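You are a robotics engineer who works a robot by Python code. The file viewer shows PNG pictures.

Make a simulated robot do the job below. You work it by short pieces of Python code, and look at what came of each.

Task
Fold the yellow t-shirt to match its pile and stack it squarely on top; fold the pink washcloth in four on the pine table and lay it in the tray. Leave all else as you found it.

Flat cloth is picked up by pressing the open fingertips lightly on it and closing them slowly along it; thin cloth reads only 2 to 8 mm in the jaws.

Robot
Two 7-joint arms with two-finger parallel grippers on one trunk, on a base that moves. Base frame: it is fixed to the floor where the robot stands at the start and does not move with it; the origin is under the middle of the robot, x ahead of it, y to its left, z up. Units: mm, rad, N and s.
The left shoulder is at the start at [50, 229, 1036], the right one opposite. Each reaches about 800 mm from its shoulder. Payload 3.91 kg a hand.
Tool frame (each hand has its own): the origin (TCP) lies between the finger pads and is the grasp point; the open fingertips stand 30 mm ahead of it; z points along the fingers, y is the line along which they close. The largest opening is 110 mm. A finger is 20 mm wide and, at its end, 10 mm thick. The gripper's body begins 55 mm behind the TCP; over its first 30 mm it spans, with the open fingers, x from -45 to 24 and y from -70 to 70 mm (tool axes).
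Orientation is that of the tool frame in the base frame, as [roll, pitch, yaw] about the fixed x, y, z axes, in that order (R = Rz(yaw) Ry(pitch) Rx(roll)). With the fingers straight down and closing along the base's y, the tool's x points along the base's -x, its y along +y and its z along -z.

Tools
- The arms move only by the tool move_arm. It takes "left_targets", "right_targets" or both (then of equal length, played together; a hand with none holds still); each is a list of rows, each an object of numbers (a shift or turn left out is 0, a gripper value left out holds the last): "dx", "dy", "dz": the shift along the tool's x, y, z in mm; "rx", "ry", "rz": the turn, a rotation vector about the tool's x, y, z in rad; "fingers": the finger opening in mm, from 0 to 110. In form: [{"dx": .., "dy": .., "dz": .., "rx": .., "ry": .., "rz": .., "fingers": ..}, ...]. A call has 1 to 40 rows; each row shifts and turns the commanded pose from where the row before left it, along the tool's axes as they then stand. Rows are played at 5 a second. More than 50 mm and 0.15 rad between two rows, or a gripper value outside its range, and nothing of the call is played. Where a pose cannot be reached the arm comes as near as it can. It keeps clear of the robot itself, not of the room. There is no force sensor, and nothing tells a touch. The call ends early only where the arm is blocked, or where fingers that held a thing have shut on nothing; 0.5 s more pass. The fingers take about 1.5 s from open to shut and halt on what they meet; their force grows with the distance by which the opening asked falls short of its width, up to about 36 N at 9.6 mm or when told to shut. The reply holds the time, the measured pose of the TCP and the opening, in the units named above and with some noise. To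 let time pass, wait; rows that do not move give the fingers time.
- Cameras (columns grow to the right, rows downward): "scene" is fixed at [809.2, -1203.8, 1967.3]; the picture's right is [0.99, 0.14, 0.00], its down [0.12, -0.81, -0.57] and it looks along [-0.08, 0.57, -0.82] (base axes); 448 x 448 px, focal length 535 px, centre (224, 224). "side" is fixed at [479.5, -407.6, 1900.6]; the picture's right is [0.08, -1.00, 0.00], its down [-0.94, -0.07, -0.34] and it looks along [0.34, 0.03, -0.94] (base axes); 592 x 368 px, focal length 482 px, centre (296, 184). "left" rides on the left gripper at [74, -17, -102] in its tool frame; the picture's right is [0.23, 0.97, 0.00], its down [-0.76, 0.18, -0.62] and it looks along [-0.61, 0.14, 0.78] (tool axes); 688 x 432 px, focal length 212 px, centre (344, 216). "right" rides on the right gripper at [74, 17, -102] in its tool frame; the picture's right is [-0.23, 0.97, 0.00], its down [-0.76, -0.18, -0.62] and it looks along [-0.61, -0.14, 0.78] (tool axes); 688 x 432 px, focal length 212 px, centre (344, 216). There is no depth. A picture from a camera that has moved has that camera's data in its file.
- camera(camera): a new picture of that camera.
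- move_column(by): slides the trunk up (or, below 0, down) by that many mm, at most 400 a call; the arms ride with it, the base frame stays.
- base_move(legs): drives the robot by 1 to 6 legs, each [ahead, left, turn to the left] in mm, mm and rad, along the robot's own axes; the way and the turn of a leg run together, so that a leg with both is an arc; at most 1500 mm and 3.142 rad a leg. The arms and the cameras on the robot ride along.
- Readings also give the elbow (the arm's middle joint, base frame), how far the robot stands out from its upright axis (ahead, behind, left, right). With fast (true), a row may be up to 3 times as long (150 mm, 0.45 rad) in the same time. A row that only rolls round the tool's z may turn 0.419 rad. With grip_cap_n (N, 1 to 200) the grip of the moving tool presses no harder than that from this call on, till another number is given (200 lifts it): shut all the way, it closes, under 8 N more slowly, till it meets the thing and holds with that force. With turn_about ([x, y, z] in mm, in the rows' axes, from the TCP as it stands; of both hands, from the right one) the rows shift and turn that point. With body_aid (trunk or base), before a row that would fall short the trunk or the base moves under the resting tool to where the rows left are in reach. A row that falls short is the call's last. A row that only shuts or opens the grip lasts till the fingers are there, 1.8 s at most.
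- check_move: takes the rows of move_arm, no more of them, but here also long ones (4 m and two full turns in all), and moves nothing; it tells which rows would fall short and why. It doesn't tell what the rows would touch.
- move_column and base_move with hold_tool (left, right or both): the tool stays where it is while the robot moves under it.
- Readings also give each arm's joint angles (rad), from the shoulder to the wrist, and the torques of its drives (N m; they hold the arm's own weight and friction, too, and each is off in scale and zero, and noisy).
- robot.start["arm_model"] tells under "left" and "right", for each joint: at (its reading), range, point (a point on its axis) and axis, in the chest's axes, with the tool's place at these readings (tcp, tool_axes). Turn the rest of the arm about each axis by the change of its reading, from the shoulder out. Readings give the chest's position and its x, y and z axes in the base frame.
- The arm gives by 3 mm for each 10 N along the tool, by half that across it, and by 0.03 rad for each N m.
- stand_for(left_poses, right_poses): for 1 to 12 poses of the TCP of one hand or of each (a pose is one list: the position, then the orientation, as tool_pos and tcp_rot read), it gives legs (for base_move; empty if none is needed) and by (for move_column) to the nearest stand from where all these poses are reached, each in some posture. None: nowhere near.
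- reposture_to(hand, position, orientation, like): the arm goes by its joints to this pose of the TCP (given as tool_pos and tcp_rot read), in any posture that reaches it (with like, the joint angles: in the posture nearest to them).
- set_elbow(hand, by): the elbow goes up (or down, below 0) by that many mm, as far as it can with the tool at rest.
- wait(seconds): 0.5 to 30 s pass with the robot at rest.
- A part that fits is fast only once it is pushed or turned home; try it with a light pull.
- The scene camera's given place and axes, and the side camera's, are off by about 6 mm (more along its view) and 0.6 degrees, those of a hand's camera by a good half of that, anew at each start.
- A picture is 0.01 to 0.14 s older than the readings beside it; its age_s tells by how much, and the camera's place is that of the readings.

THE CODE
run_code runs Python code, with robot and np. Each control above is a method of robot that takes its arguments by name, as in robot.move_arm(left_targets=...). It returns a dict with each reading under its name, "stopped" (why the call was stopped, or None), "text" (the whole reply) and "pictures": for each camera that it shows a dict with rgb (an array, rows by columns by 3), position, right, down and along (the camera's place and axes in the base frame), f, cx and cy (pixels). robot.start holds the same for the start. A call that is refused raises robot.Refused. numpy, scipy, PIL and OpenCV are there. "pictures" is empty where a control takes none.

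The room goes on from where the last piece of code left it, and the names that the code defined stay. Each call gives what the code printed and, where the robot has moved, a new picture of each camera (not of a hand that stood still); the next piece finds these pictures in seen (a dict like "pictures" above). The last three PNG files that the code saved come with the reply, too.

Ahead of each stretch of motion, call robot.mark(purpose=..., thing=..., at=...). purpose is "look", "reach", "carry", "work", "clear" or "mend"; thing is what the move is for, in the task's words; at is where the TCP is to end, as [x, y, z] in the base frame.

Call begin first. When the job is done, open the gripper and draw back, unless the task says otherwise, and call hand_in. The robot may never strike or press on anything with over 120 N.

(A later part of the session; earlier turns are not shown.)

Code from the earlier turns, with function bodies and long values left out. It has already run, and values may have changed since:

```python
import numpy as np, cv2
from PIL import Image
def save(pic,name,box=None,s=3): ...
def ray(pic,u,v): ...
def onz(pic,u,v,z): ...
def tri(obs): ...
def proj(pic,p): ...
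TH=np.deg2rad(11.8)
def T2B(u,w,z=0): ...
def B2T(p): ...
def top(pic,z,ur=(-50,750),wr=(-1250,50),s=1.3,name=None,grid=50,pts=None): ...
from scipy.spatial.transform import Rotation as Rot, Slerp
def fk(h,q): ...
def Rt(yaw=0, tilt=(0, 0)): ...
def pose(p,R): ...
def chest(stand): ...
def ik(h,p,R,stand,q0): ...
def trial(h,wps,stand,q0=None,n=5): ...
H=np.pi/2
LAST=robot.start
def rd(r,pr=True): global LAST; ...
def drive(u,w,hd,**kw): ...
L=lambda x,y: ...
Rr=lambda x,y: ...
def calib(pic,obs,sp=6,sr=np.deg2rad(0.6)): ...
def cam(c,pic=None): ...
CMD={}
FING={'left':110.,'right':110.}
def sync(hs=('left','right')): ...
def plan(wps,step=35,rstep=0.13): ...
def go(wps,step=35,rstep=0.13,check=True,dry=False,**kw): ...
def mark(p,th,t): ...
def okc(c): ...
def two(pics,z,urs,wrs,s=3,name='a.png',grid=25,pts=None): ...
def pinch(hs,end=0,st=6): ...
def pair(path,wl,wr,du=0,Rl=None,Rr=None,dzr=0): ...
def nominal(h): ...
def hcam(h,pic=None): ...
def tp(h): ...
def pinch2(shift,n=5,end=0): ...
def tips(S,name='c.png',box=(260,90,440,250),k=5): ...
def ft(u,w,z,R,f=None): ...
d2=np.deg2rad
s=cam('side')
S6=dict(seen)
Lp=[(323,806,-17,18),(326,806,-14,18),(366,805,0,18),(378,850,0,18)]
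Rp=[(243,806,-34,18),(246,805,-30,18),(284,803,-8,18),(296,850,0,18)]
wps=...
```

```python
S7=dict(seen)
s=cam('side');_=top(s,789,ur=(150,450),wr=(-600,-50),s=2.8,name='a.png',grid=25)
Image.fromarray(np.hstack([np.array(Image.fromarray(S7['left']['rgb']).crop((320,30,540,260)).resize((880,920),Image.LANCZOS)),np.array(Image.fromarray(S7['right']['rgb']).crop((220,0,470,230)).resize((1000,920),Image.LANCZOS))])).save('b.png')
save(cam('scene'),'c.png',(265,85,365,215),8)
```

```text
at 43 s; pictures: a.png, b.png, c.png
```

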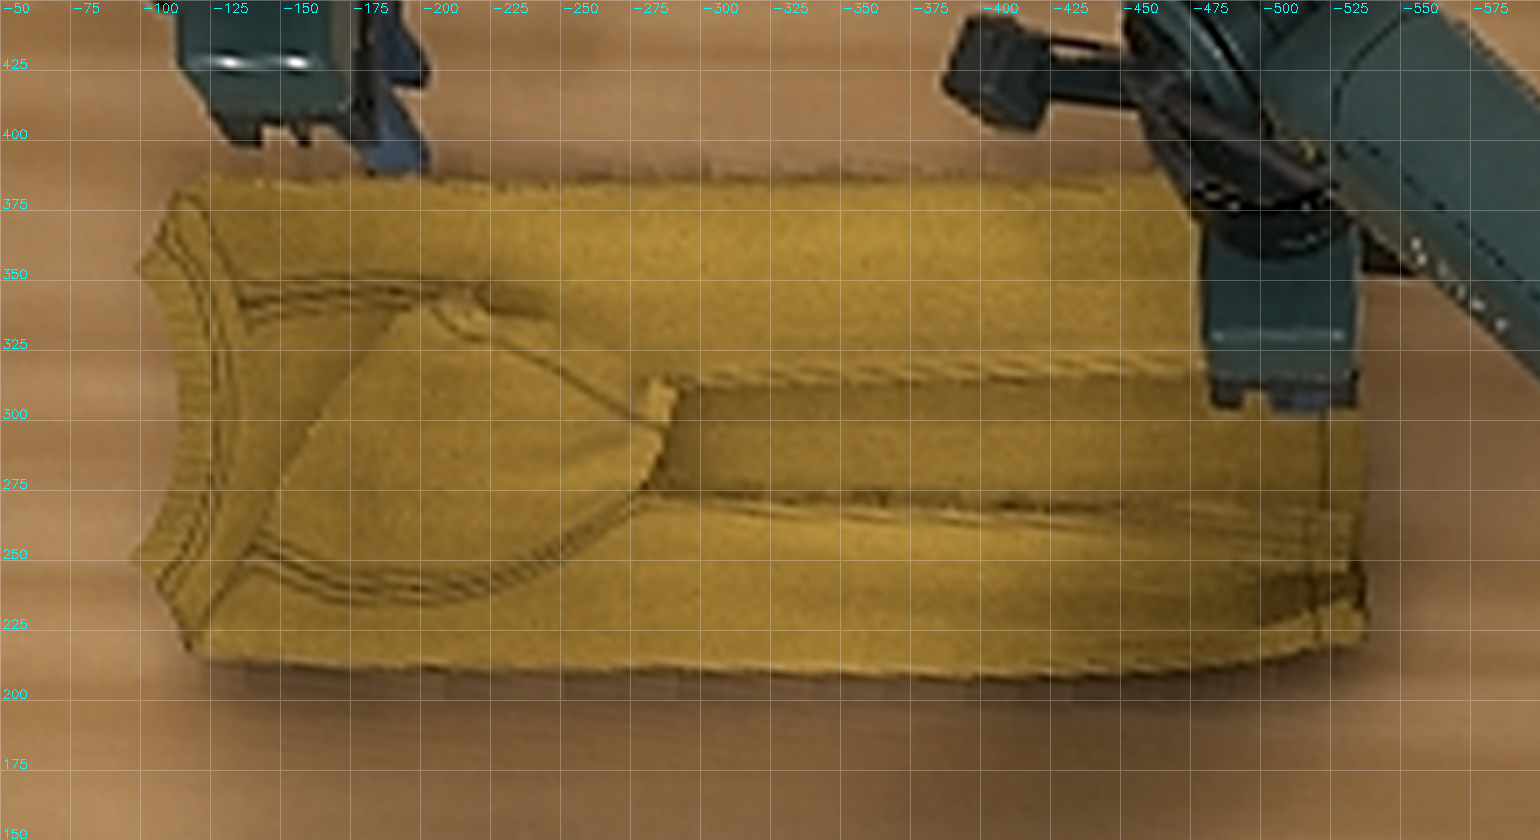

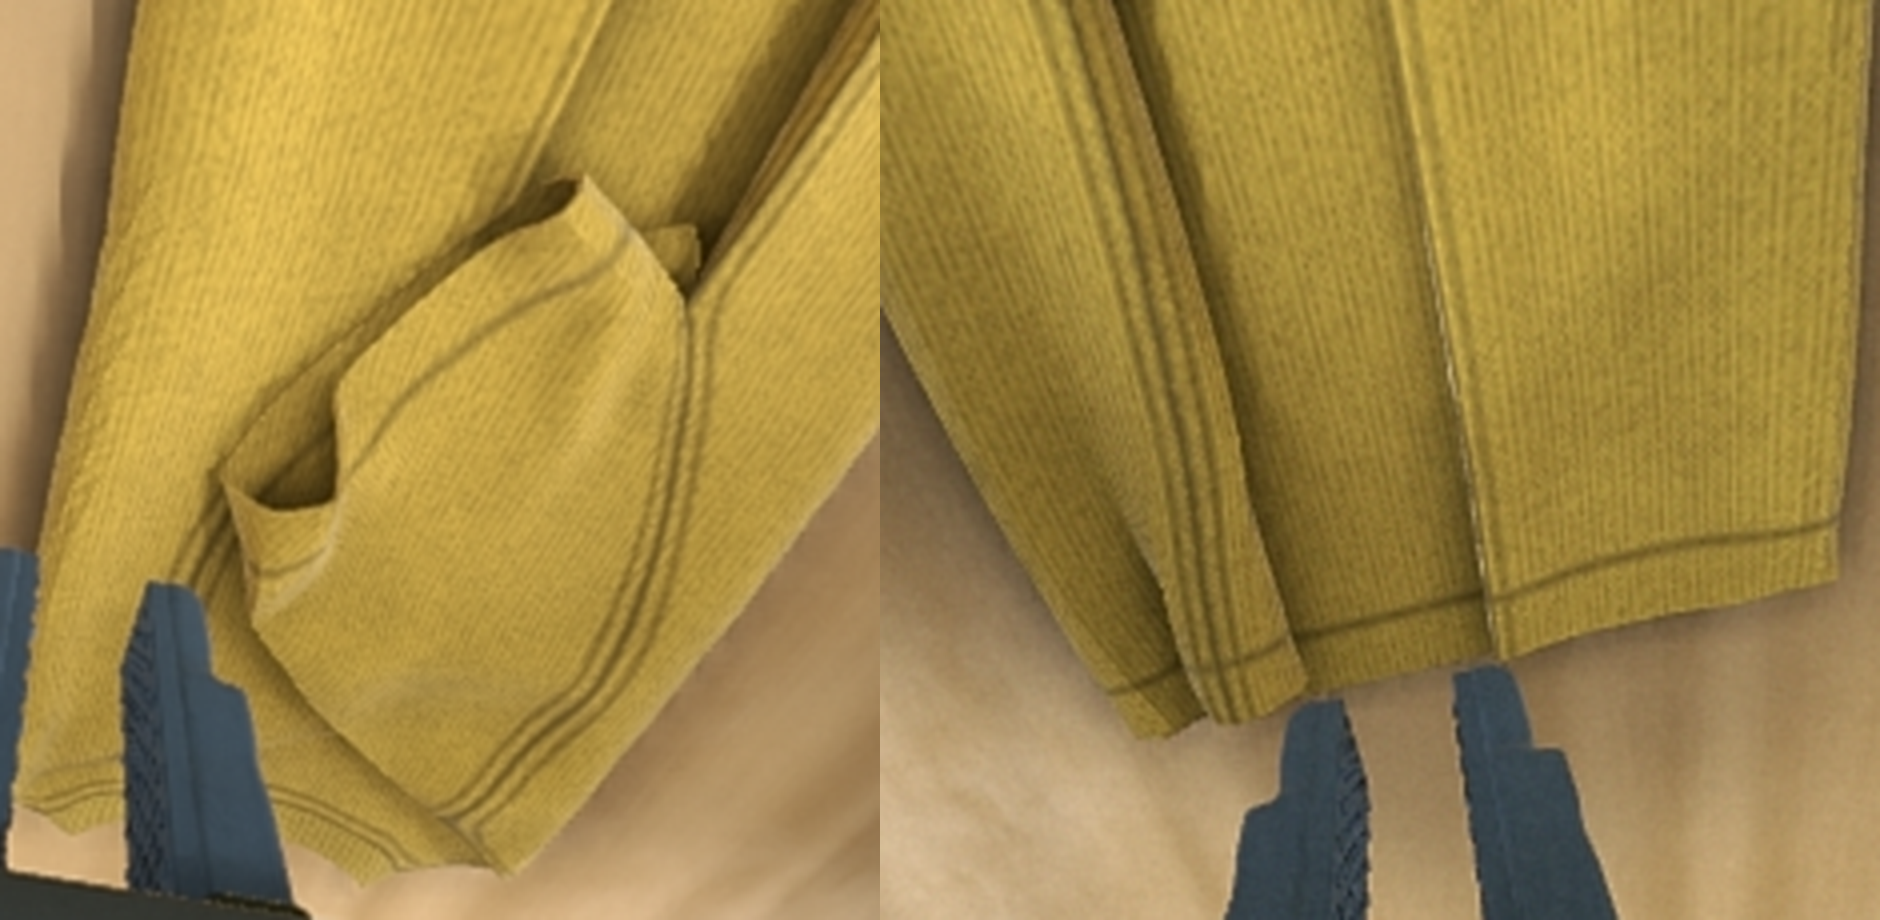

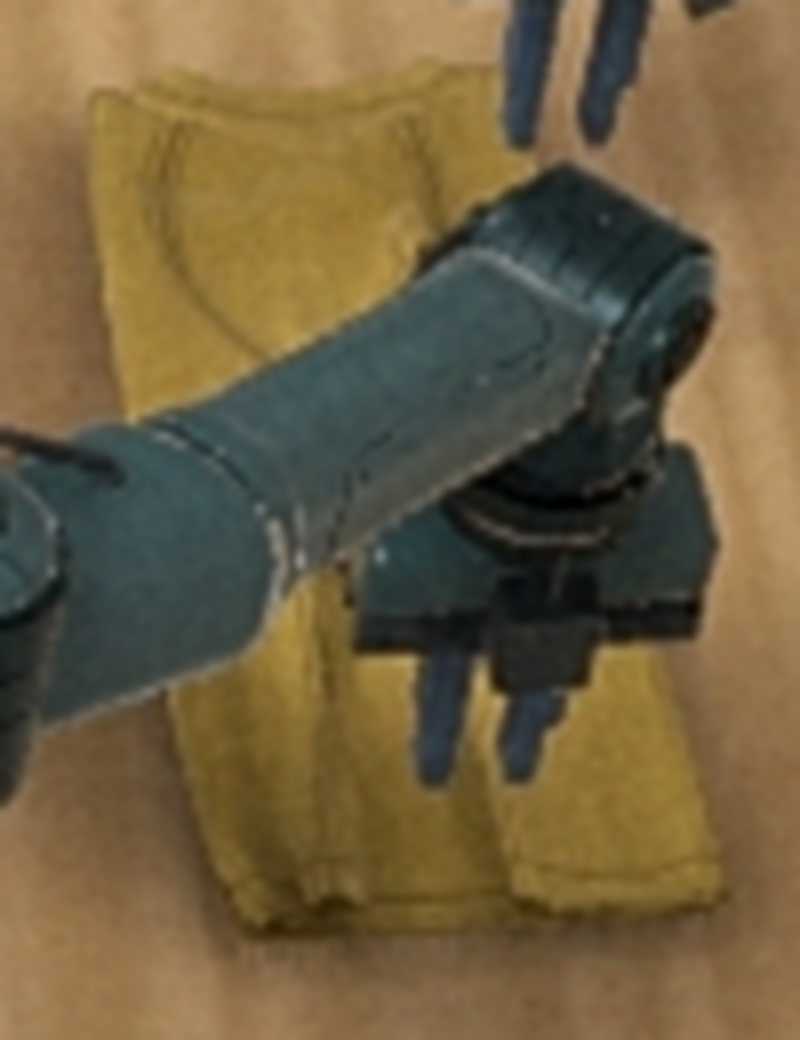

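```python
def curstand():
    c=B2T(LAST['chest position']);ax=np.array(LAST['chest axes'])
    return (c[0],c[1],np.arctan2(ax[0][1],ax[0][0])-TH,c[2])
def virt(wps,stand):
    """waypoints meant for another stand, mapped to the present one (for check_move only)"""
    c0,R0=chest(curstand());c1,R1=chest(stand);M=R0@R1.T
    return {h:[(tuple(B2T(c0+M@(T2B(*w[0])-c1))),M@w[1],None) for w in wps[h]] for h in wps}
def cat(*ws): return {h:sum((w[h] for w in ws),[]) for h in ws[0]}
def chk(wps):
    args={}
    for h in wps:
        p0,R0=CMD[h];rows=[]
        for w in wps[h]:
            p=T2B(*w[0]);R=w[1];d=R0.T@(p-p0);rv=Rot.from_matrix(R0.T@R).as_rotvec()
            rows.append(dict(zip(('dx','dy','dz','rx','ry','rz'),map(float,np.r_[d,rv]))));p0,R0=p,R
        args[h+'_targets']=rows
    print(robot.check_move(**args)['text'])
PI=np.pi
def hem(w,z,t,tn=12,uf=366,un=240,tf=0): return {'left':[ft(uf,w,z,Rt(PI-1e-3,(d2(tf),d2(t))))],'right':[ft(un,w,z,Rt(0,(d2(tn),d2(t))))]}
for tn in (12,20):
  for wb in (-230,-290):
    print('tn',tn,'wb',wb)
    A=virt(cat(hem(-520,830,0,tn),hem(-520,785,0,tn),hem(-450,925,0,tn)),(-210,-470,0,1131))
    B=virt(cat(hem(-210,925,0,tn),hem(-165,880,-15,tn),hem(-130,810,-25,tn),hem(-90,812,0,tn)),(-215,wb,0,1131))
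    chk(cat(A,B))
```

```text
tn 12 wb -230
every row is in reach
tn 12 wb -290
right hand would fall short: row 6, 7 (row 6: joint 2 at its end (1 is at the shoulder); short by 61.0 mm and 0.122 rad; no clear posture reaches the last pose from here; it does with the base 100.0 mm ahead and 0.0 to the left; it does with the tool turned by [0.14, 0.227, 0.035] rad about the base axes; with body_aid the robot looks for a place from which the rows are in reach)
tn 20 wb -230
every row is in reach
tn 20 wb -290
right hand would fall short: row 6, 7 (row 6: joint 2 at its end (1 is at the shoulder); short by 52.0 mm and 0.105 rad; another posture of the arm reaches the last pose; with body_aid the robot looks for a place from which the rows are in reach)
at 43 s; pictures: scene, side
```

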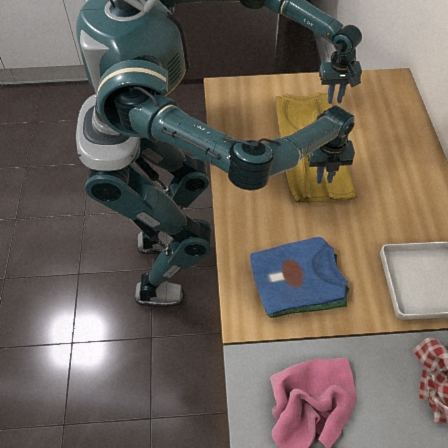

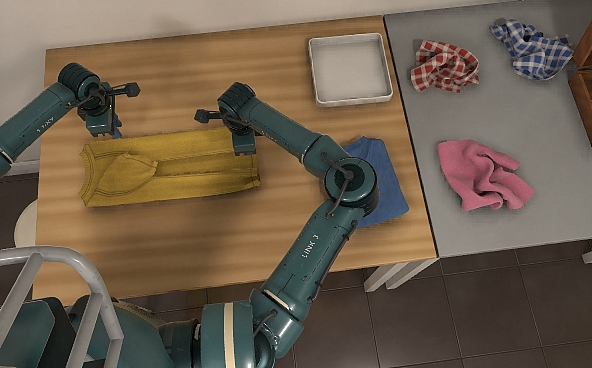

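```python
sc=cam('scene',seen['scene'])
for nm,(u,v),w in [('rknee',(210,248),-411),('lknee',(208,182),-151)]:
    o,d=ray(sc,u,v);o2=B2T(o);d2_=B2T(o+d)-o2;print(nm,o2+d2_*(w-o2[1])/d2_[1])
def ride(fn):
    """base move with the arms riding: carry the commanded poses along"""
    old={h:(np.array(LAST[h+'_tool_pos']),Rot.from_euler('xyz',LAST[h+'_tcp_rot'])) for h in CMD}
    c0=np.array(LAST['chest position']);ax0=np.array(LAST['chest axes'])
    r=rd(fn())
    c1=np.array(r['chest position']);ax1=np.array(r['chest axes'])
    M=Rot.from_euler('z',np.arctan2(ax1[0][1],ax1[0][0])-np.arctan2(ax0[0][1],ax0[0][0])).as_matrix()
    for h in CMD:
        CMD[h]=(c1+M@(CMD[h][0]-c0),M@CMD[h][1]);print(h,'meas-cmd',B2T(r[h+'_tool_pos'])-B2T(CMD[h][0]))
    return r
mark('reach','yellow t-shirt',(366,-516,814))
r=ride(lambda:drive(-210,-470,0))
r=go(hem(-516,818,0),step=35)
for h in FING: pass
```

```text
rknee [ -18.6 -411.   381.4]
lknee [ -12.7 -151.   425.8]
leg [11.594445603416744, -188.8247447041686, -0.002057273911949098]
left T [ 390.5 -401.7  880.4] w 17.9 q [ 1.52  0.11 -1.74  0.82 -1.49  1.41 -0.86] tau [17.9  0.   4.6  0.2 -0.  -0.   0. ]
right T [ 307.8 -713.1  880.8] w 17.7 q [ 1.64  0.76 -1.87  1.52 -1.51  1.33 -0.82] tau [13.2  1.   5.3 -1.6 -0.1  0.3 -0.2]
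base [-206.9 -466.  1132.8] hd 0.000 clock 45.1
left meas-cmd [1.  0.1 0.4]
right meas-cmd [1.3 0.5 0.8]
rows 13
left T [ 366.8 -516.2  848.3] w 17.9 q [ 1.44 -0.24 -1.76  0.49 -1.48  1.39  0.74] tau [17.7 -0.5  3.   0.2 -0.   0.   0.1]
right T [ 235.2 -515.5  847.2] w 17.7 q [ 1.61  0.37 -1.94  1.81 -1.84  1.2  -1.62] tau [12.3  2.1  5.1 -0.8 -0.3  0.2 -0.1]
base [-206.8 -466.4 1133. ] hd 0.000 clock 48.2
left meas-cmd [ 0.8 -0.2  0.3] rot 0.007
right meas-cmd [ 1.4  0.5 -0.1] rot 0.008
at 48 s; pictures: scene, right, left, side
```

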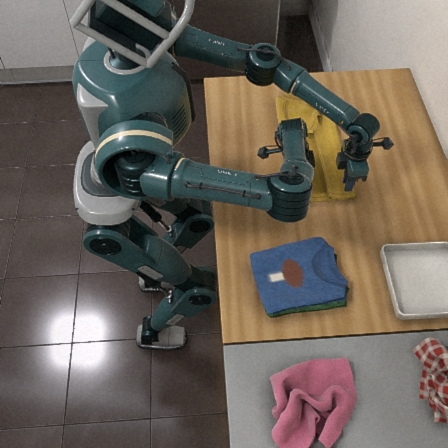

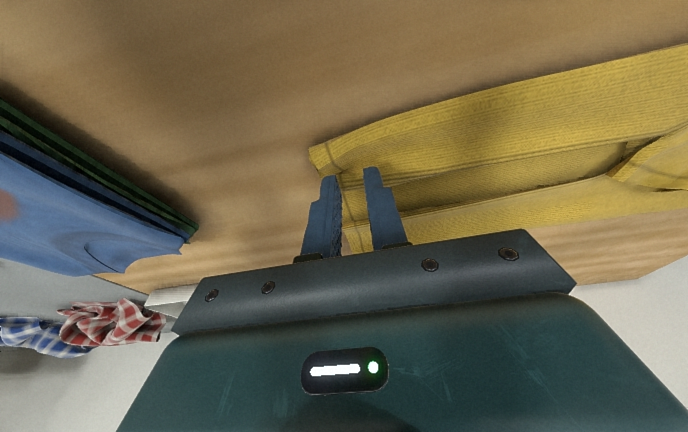

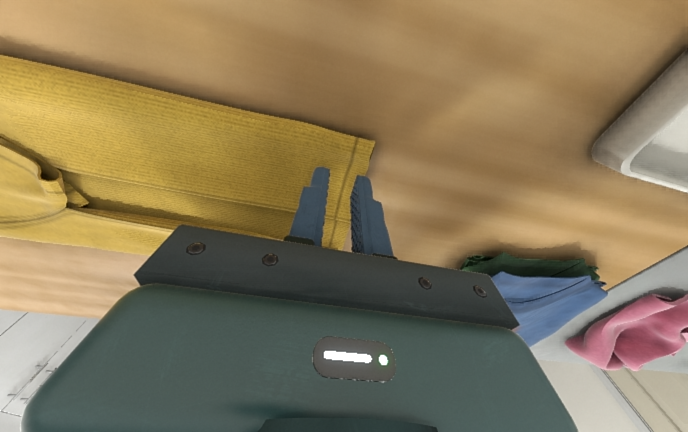

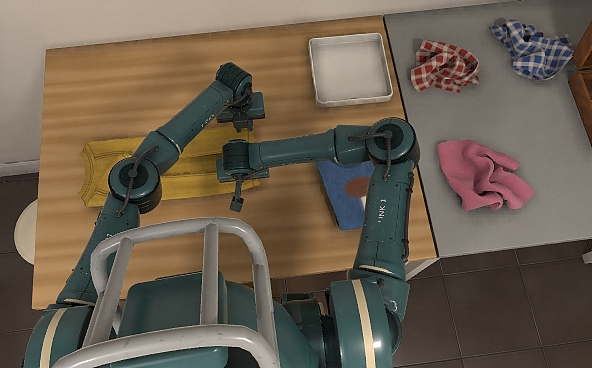

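```python
S8=dict(seen)
two([hcam('left',S8['left']),hcam('right',S8['right'])],791,[(180,430),(180,430)],[(-600,-400),(-600,-400)],s=4,name='a.png',pts=[(366,-516),(240,-516)])
save(S8['left'],'b.png',(440,220,660,370),6)
save(S8['right'],'c.png',(0,80,240,300),5)
```

```text
at 48 s; pictures: a.png, b.png, c.png
```

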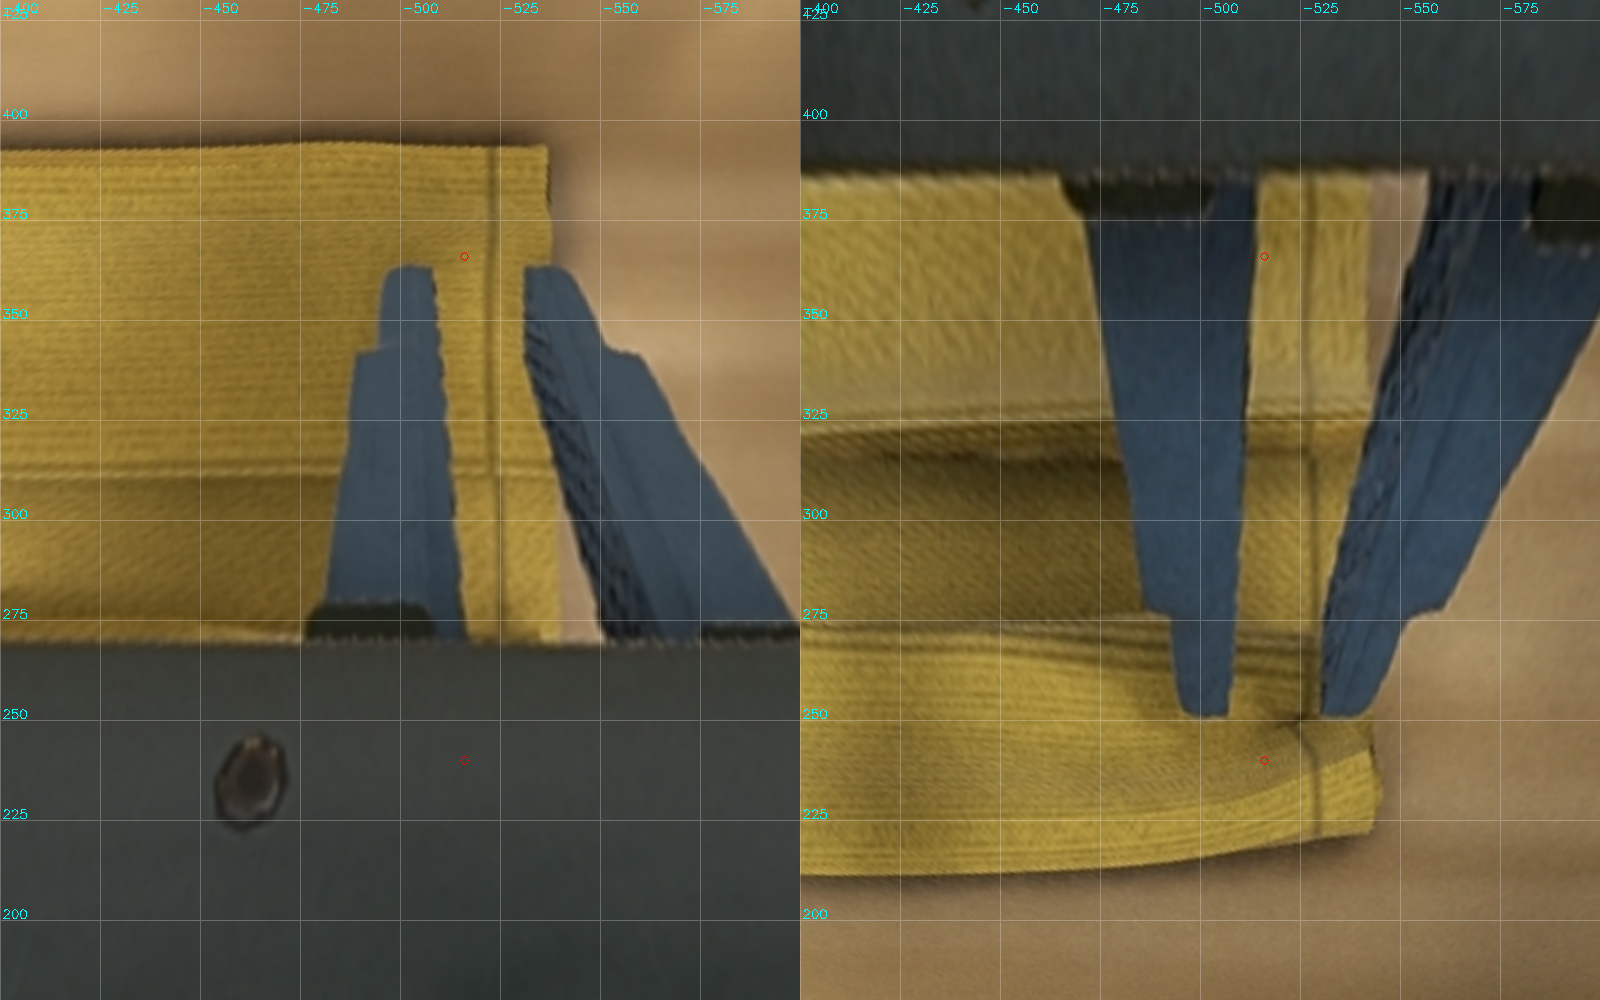

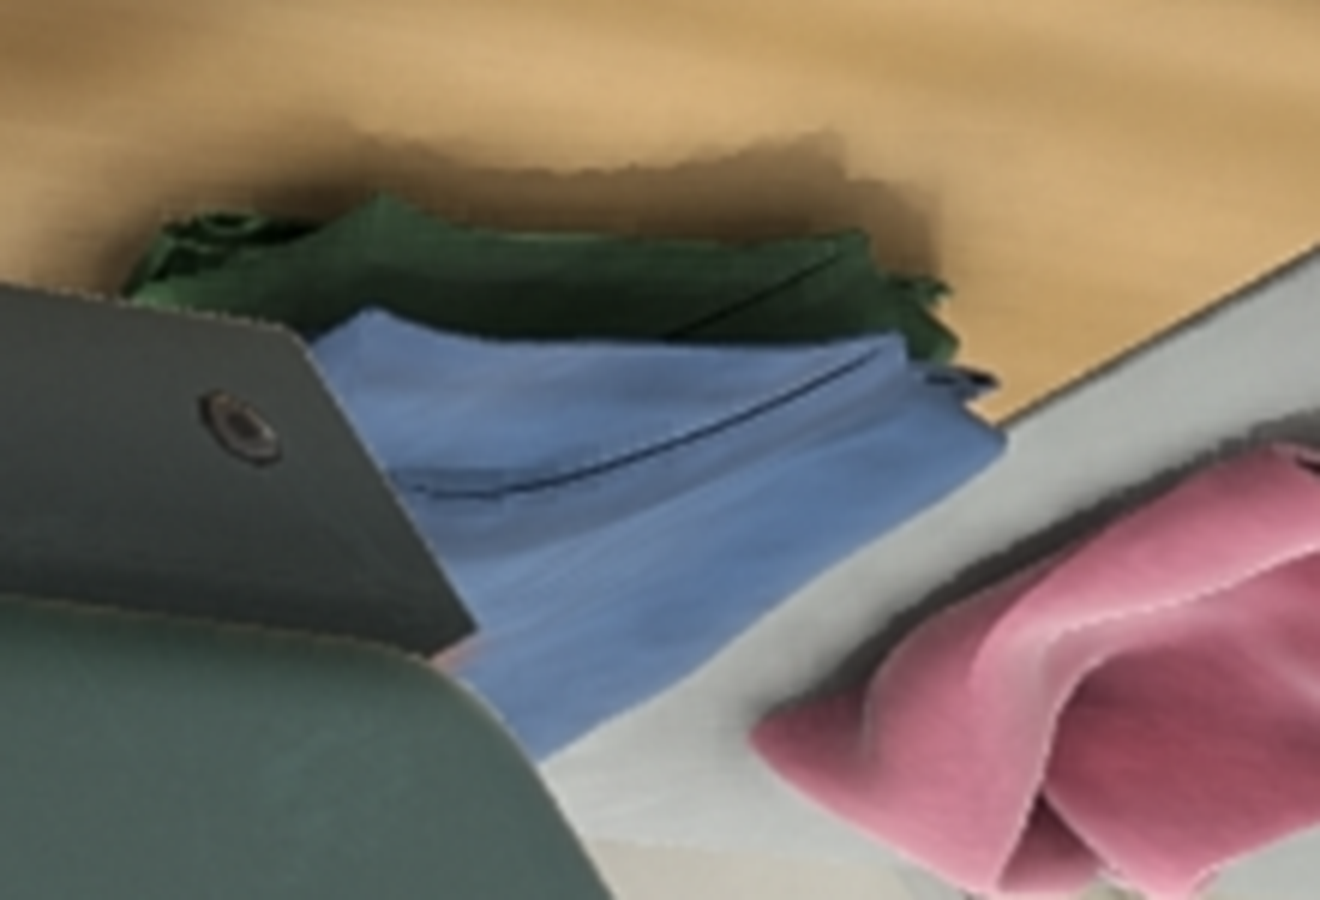

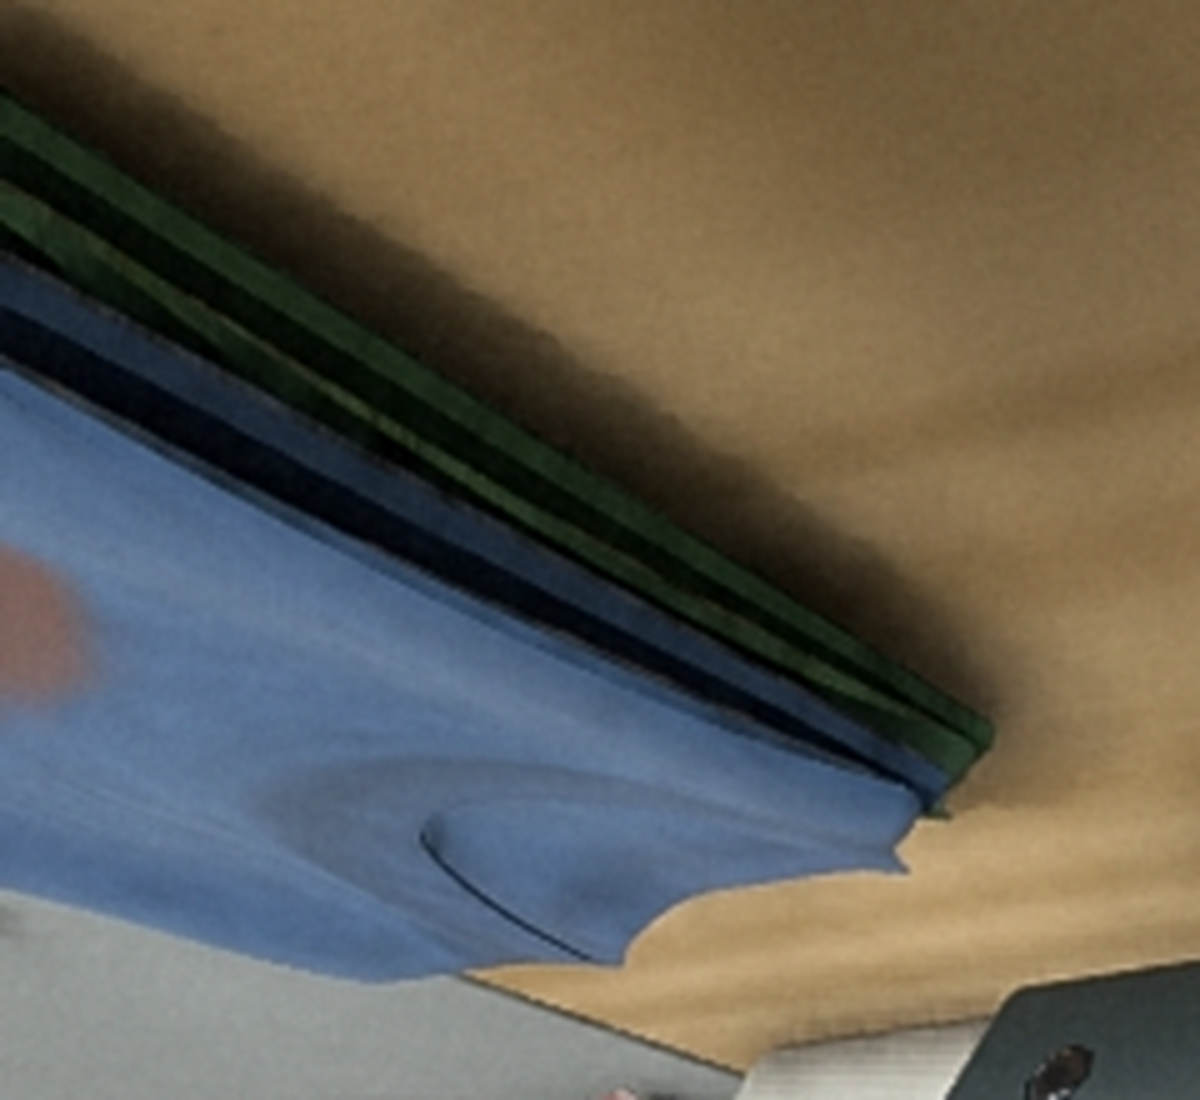

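```python
RL=Rt(PI-1e-3);RRn=Rt(0,(d2(12),0))
r=go({'left':[ft(367,-514,810,RL,36),ft(368,-514,796,RL),ft(368,-514,783,RL)],'right':[ft(242,-520,810,RRn,36),ft(242,-520,796,RRn),ft(242,-520,783,RRn)]},step=[5,8,5])
r=pinch2({'left':(0,14),'right':(0,14)},n=7)
```

```text
rows 7
left T [ 369.6 -514.   817.4] w 35.9 q [ 1.37 -0.33 -1.77  0.3  -1.49  1.35  0.64] tau [13.1 -1.6  1.4  0.3 -0.1 -0.2 -0. ]
right T [ 237.5 -519.   816.1] w 35.5 q [ 1.55  0.36 -1.98  1.76 -1.9   1.16 -1.62] tau [ 9.   0.3  2.8  0.2  0.1  0.1 -0.1]
base [-206.8 -466.4 1133.4] hd 0.000 clock 50.0
left meas-cmd [ 1.6 -0.   4.4] rot 0.006
right meas-cmd [1.7 1.  3.8] rot 0.011
left T [ 369.2 -502.8  817.8] w 7.3 q [ 1.39 -0.23 -1.78  0.47 -1.5   1.33  0.7 ] tau [12.4  1.3  1.3 -0.1 -0.5  0.3  0. ]
right T [ 237.4 -506.3  816. ] w 6.3 q [ 1.55  0.33 -1.97  1.74 -1.89  1.16 -1.61] tau [ 9.8  0.6  3.6 -0.2 -0.  -0.2 -0.1]
base [-206.8 -466.4 1133.1] hd 0.000 clock 51.8
at 52 s; pictures: scene, right, left, side
```

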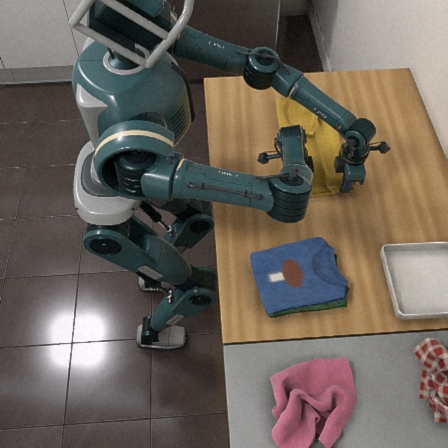

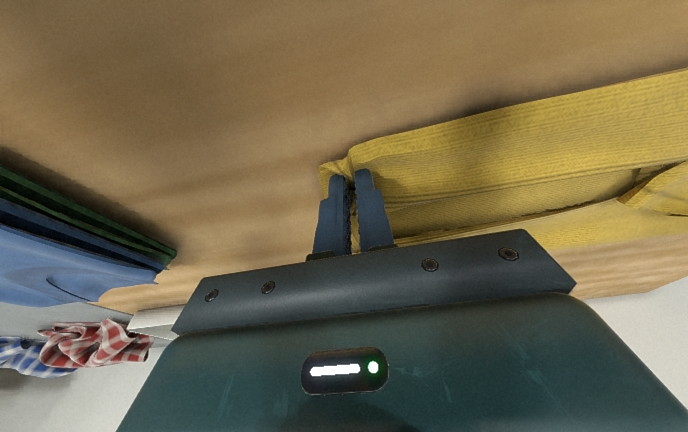

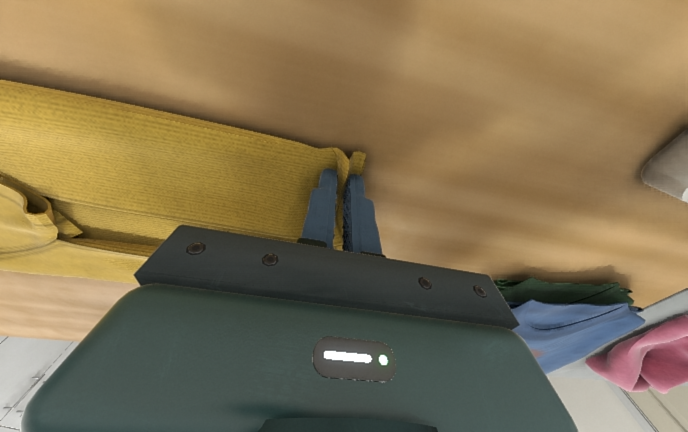

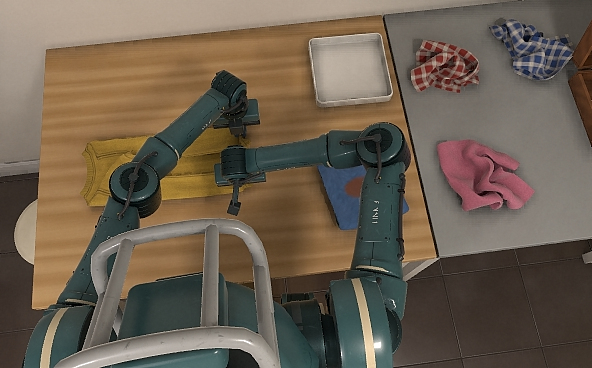

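```python
S9=dict(seen)
s=cam('side');_=top(s,789,ur=(150,450),wr=(-600,-50),s=2.8,name='a.png',grid=25)
tips(S9,'b.png',box=(280,120,420,260),k=6)
print(tp('left'),tp('right'))
```

```text
[ 368. -500.  813.] [ 235.8 -506.   812.3]
at 52 s; pictures: a.png, b.png
```

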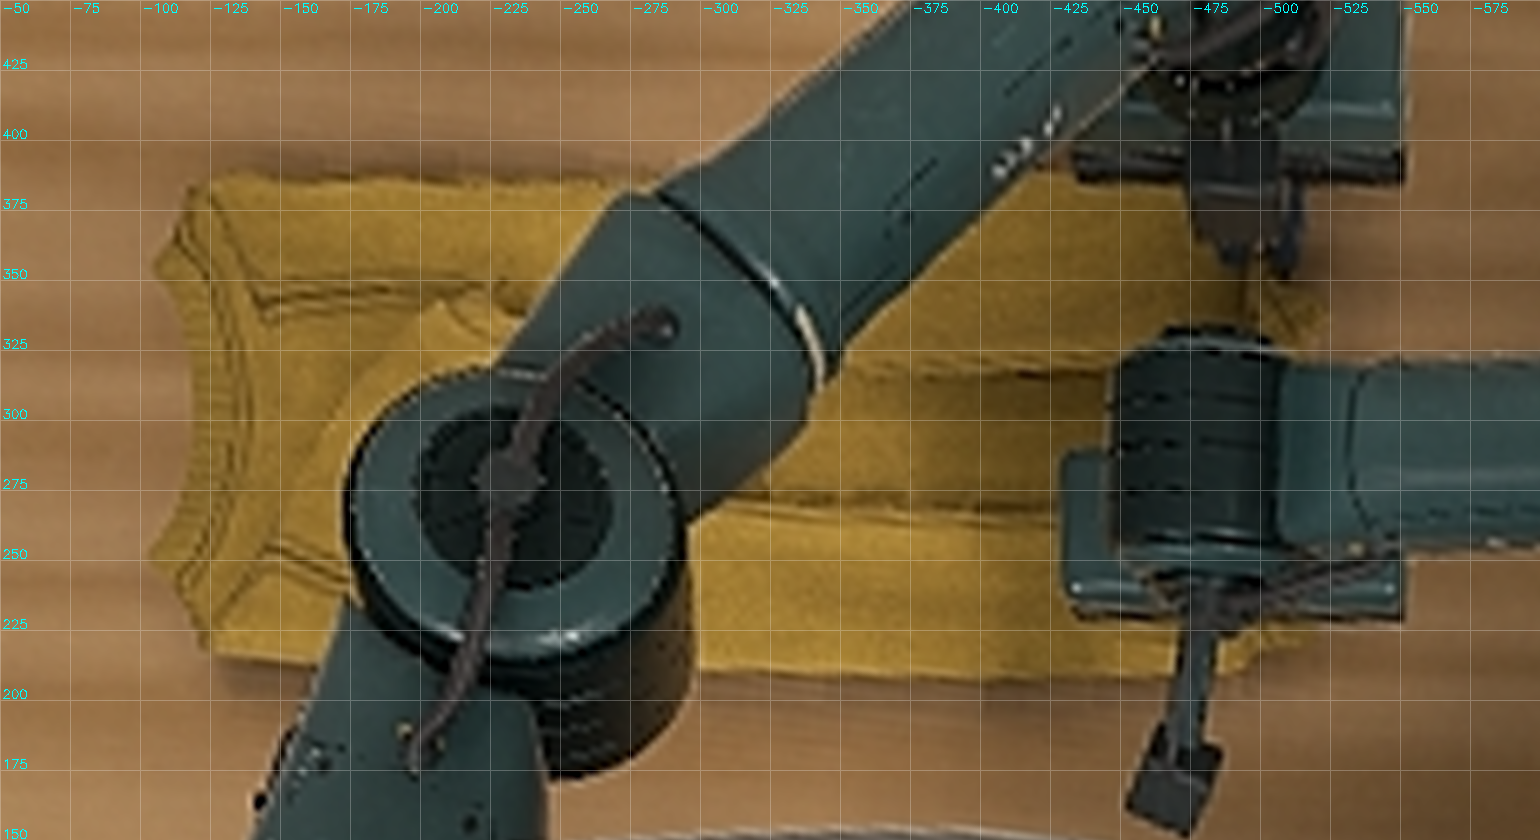

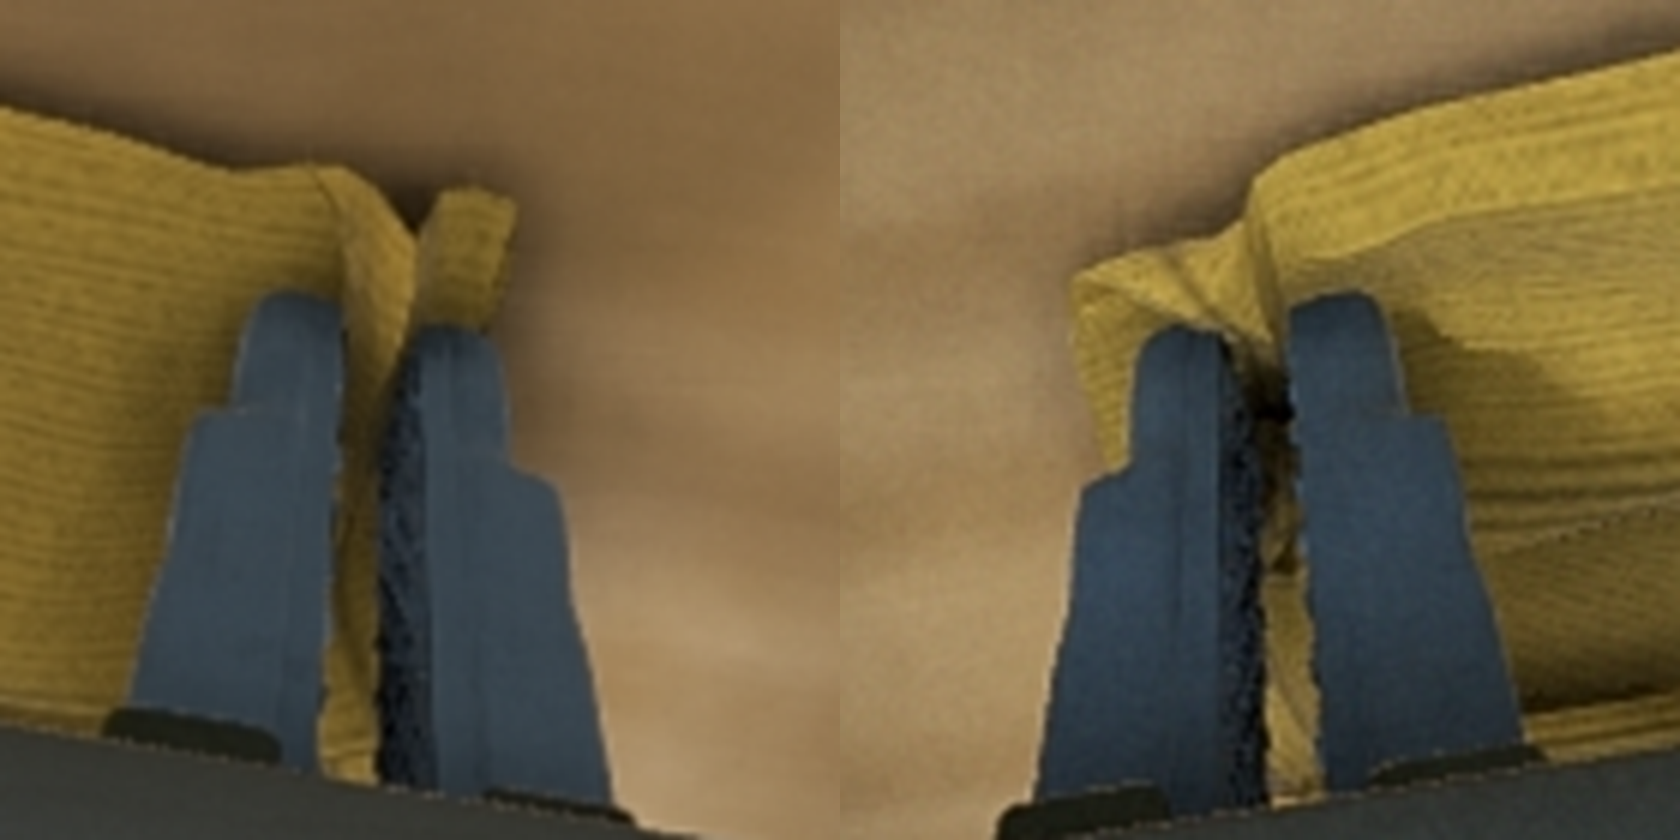

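```python
def hem2(w,z,t,f=None,dw=-4): return {'left':[ft(368,w,z,Rt(PI-1e-3,(0,d2(t))),f)],'right':[ft(242,w+dw,z,Rt(0,(d2(12),d2(t))),f)]}
mark('work','yellow t-shirt',(368,-152,838))
r=go(cat(hem2(-499,805,0),hem2(-480,855,0),hem2(-448,895,-4)),step=[12,20,20])
r=ride(lambda:drive(-208,-236,0))
r=go(cat(hem2(-190,868,-16),hem2(-172,835,-26),hem2(-167,814,-30)),step=[18,16,10],rstep=0.08)
```

```text
rows 8
left T [ 368.9 -446.1  925.2] w 7.0 q [ 1.59  0.11 -1.69  0.95 -1.44  1.44  0.83] tau [17.7  0.1  5.1 -0.  -0.  -0.  -0. ]
right T [ 237.8 -449.3  924.9] w 2.9 q [ 1.72  0.16 -1.81  1.66 -1.65  1.4  -1.64] tau [13.1  1.9  5.1 -1.3 -0.2  0.3 -0.1]
base [-206.8 -466.4 1133.3] hd 0.000 clock 53.9
left meas-cmd [ 0.9 -0.2  0.3] rot 0.001
right meas-cmd [2.1 0.6 0.6] rot 0.007
leg [-1.3122792653715953, 230.35672921815203, 0.0013162793541694195]
STOPPED stopped in leg 1: the robot was blocked (the scanner: something stands in the base's way); the commanded pose is now the measured one
left T [ 367.5 -239.9  925.1] w 7.0 q [ 1.59  0.11 -1.69  0.95 -1.44  1.43  0.83] tau [17.8  0.2  5.2  0.1 -0.  -0.1  0. ]
right T [ 235.8 -244.4  924.3] w 2.9 q [ 1.72  0.16 -1.81  1.66 -1.65  1.4  -1.63] tau [12.6  1.9  5.4 -2.  -0.3  0.3 -0.2]
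base [-208.8 -258.3 1133.3] hd 0.007 clock 60.5
left meas-cmd [0.9 0.2 0.2]
right meas-cmd [1.4 0.3 0. ]
rows 9
CHECK: right hand would fall short: row 9 (row 9: joint 2 at its end (1 is at the shoulder); short by 6.0 mm and 0.017 rad; no clear posture reaches the last pose from here; it does with the base 100.0 mm ahead and 0.0 to the left; it does with the tool turned by [0.244, 0.07, 0.052] rad about the base axes; with body_aid the robot looks for a place from which the rows are in reach)
Traceback (most recent call last):
  File "code34", line 6, in <module>
    r=go(cat(hem2(-190,868,-16),hem2(-172,835,-26),hem2(-167,814,-30)),step=[18,16,10],rstep=0.08)
  File "code9", line 66, in go
    if not okc(c): print('CHECK:',c['text']);raise RuntimeError('check')
                                             ^^^^^^^^^^^^^^^^^^^^^^^^^^^
RuntimeError: check
at 60 s; pictures: scene, right, left, side
```

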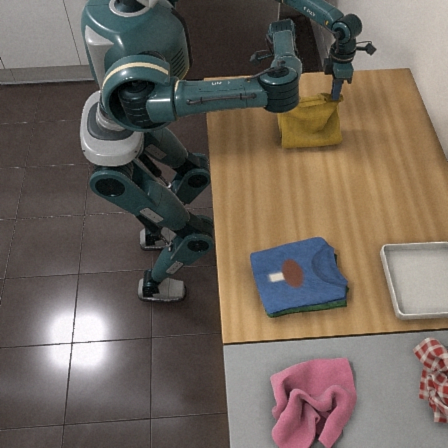

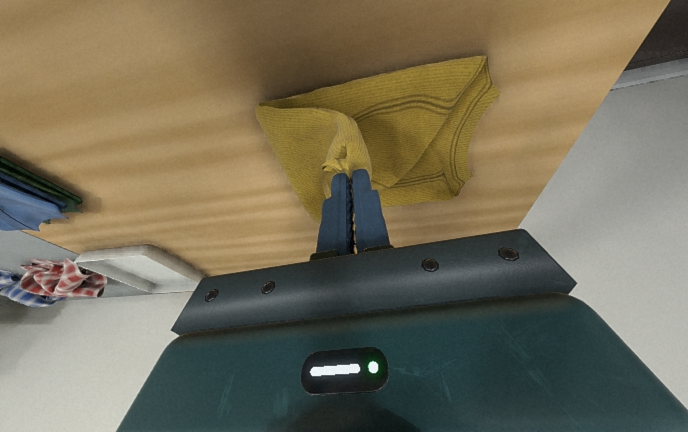

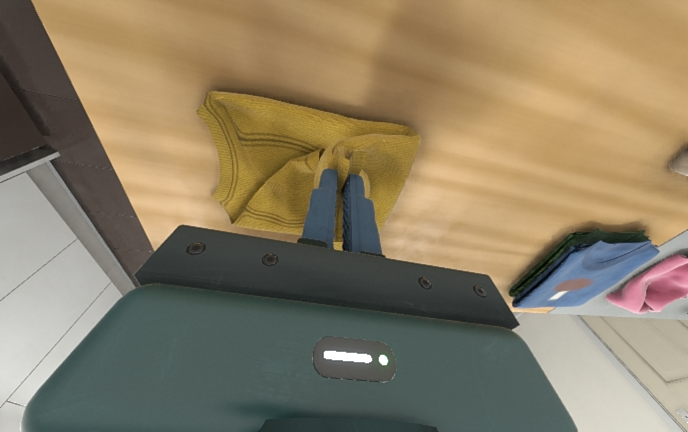

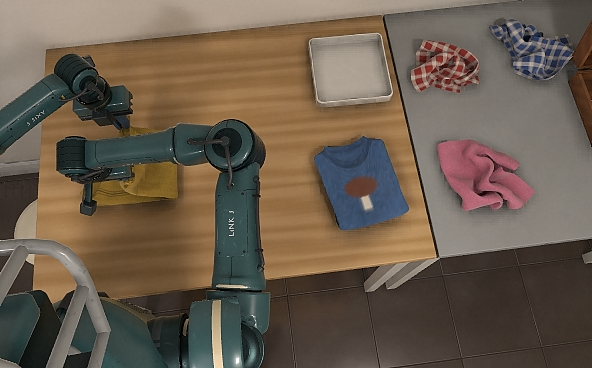

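```python
sync();S10=dict(seen)
save(S10['right'],'a.png',(240,40,520,260),5)
save(S10['left'],'b.png',(180,70,440,260),5)
save(cam('scene',S10['scene']),'c.png',(265,60,365,160),10)
```

```text
at 60 s; pictures: a.png, b.png, c.png
```

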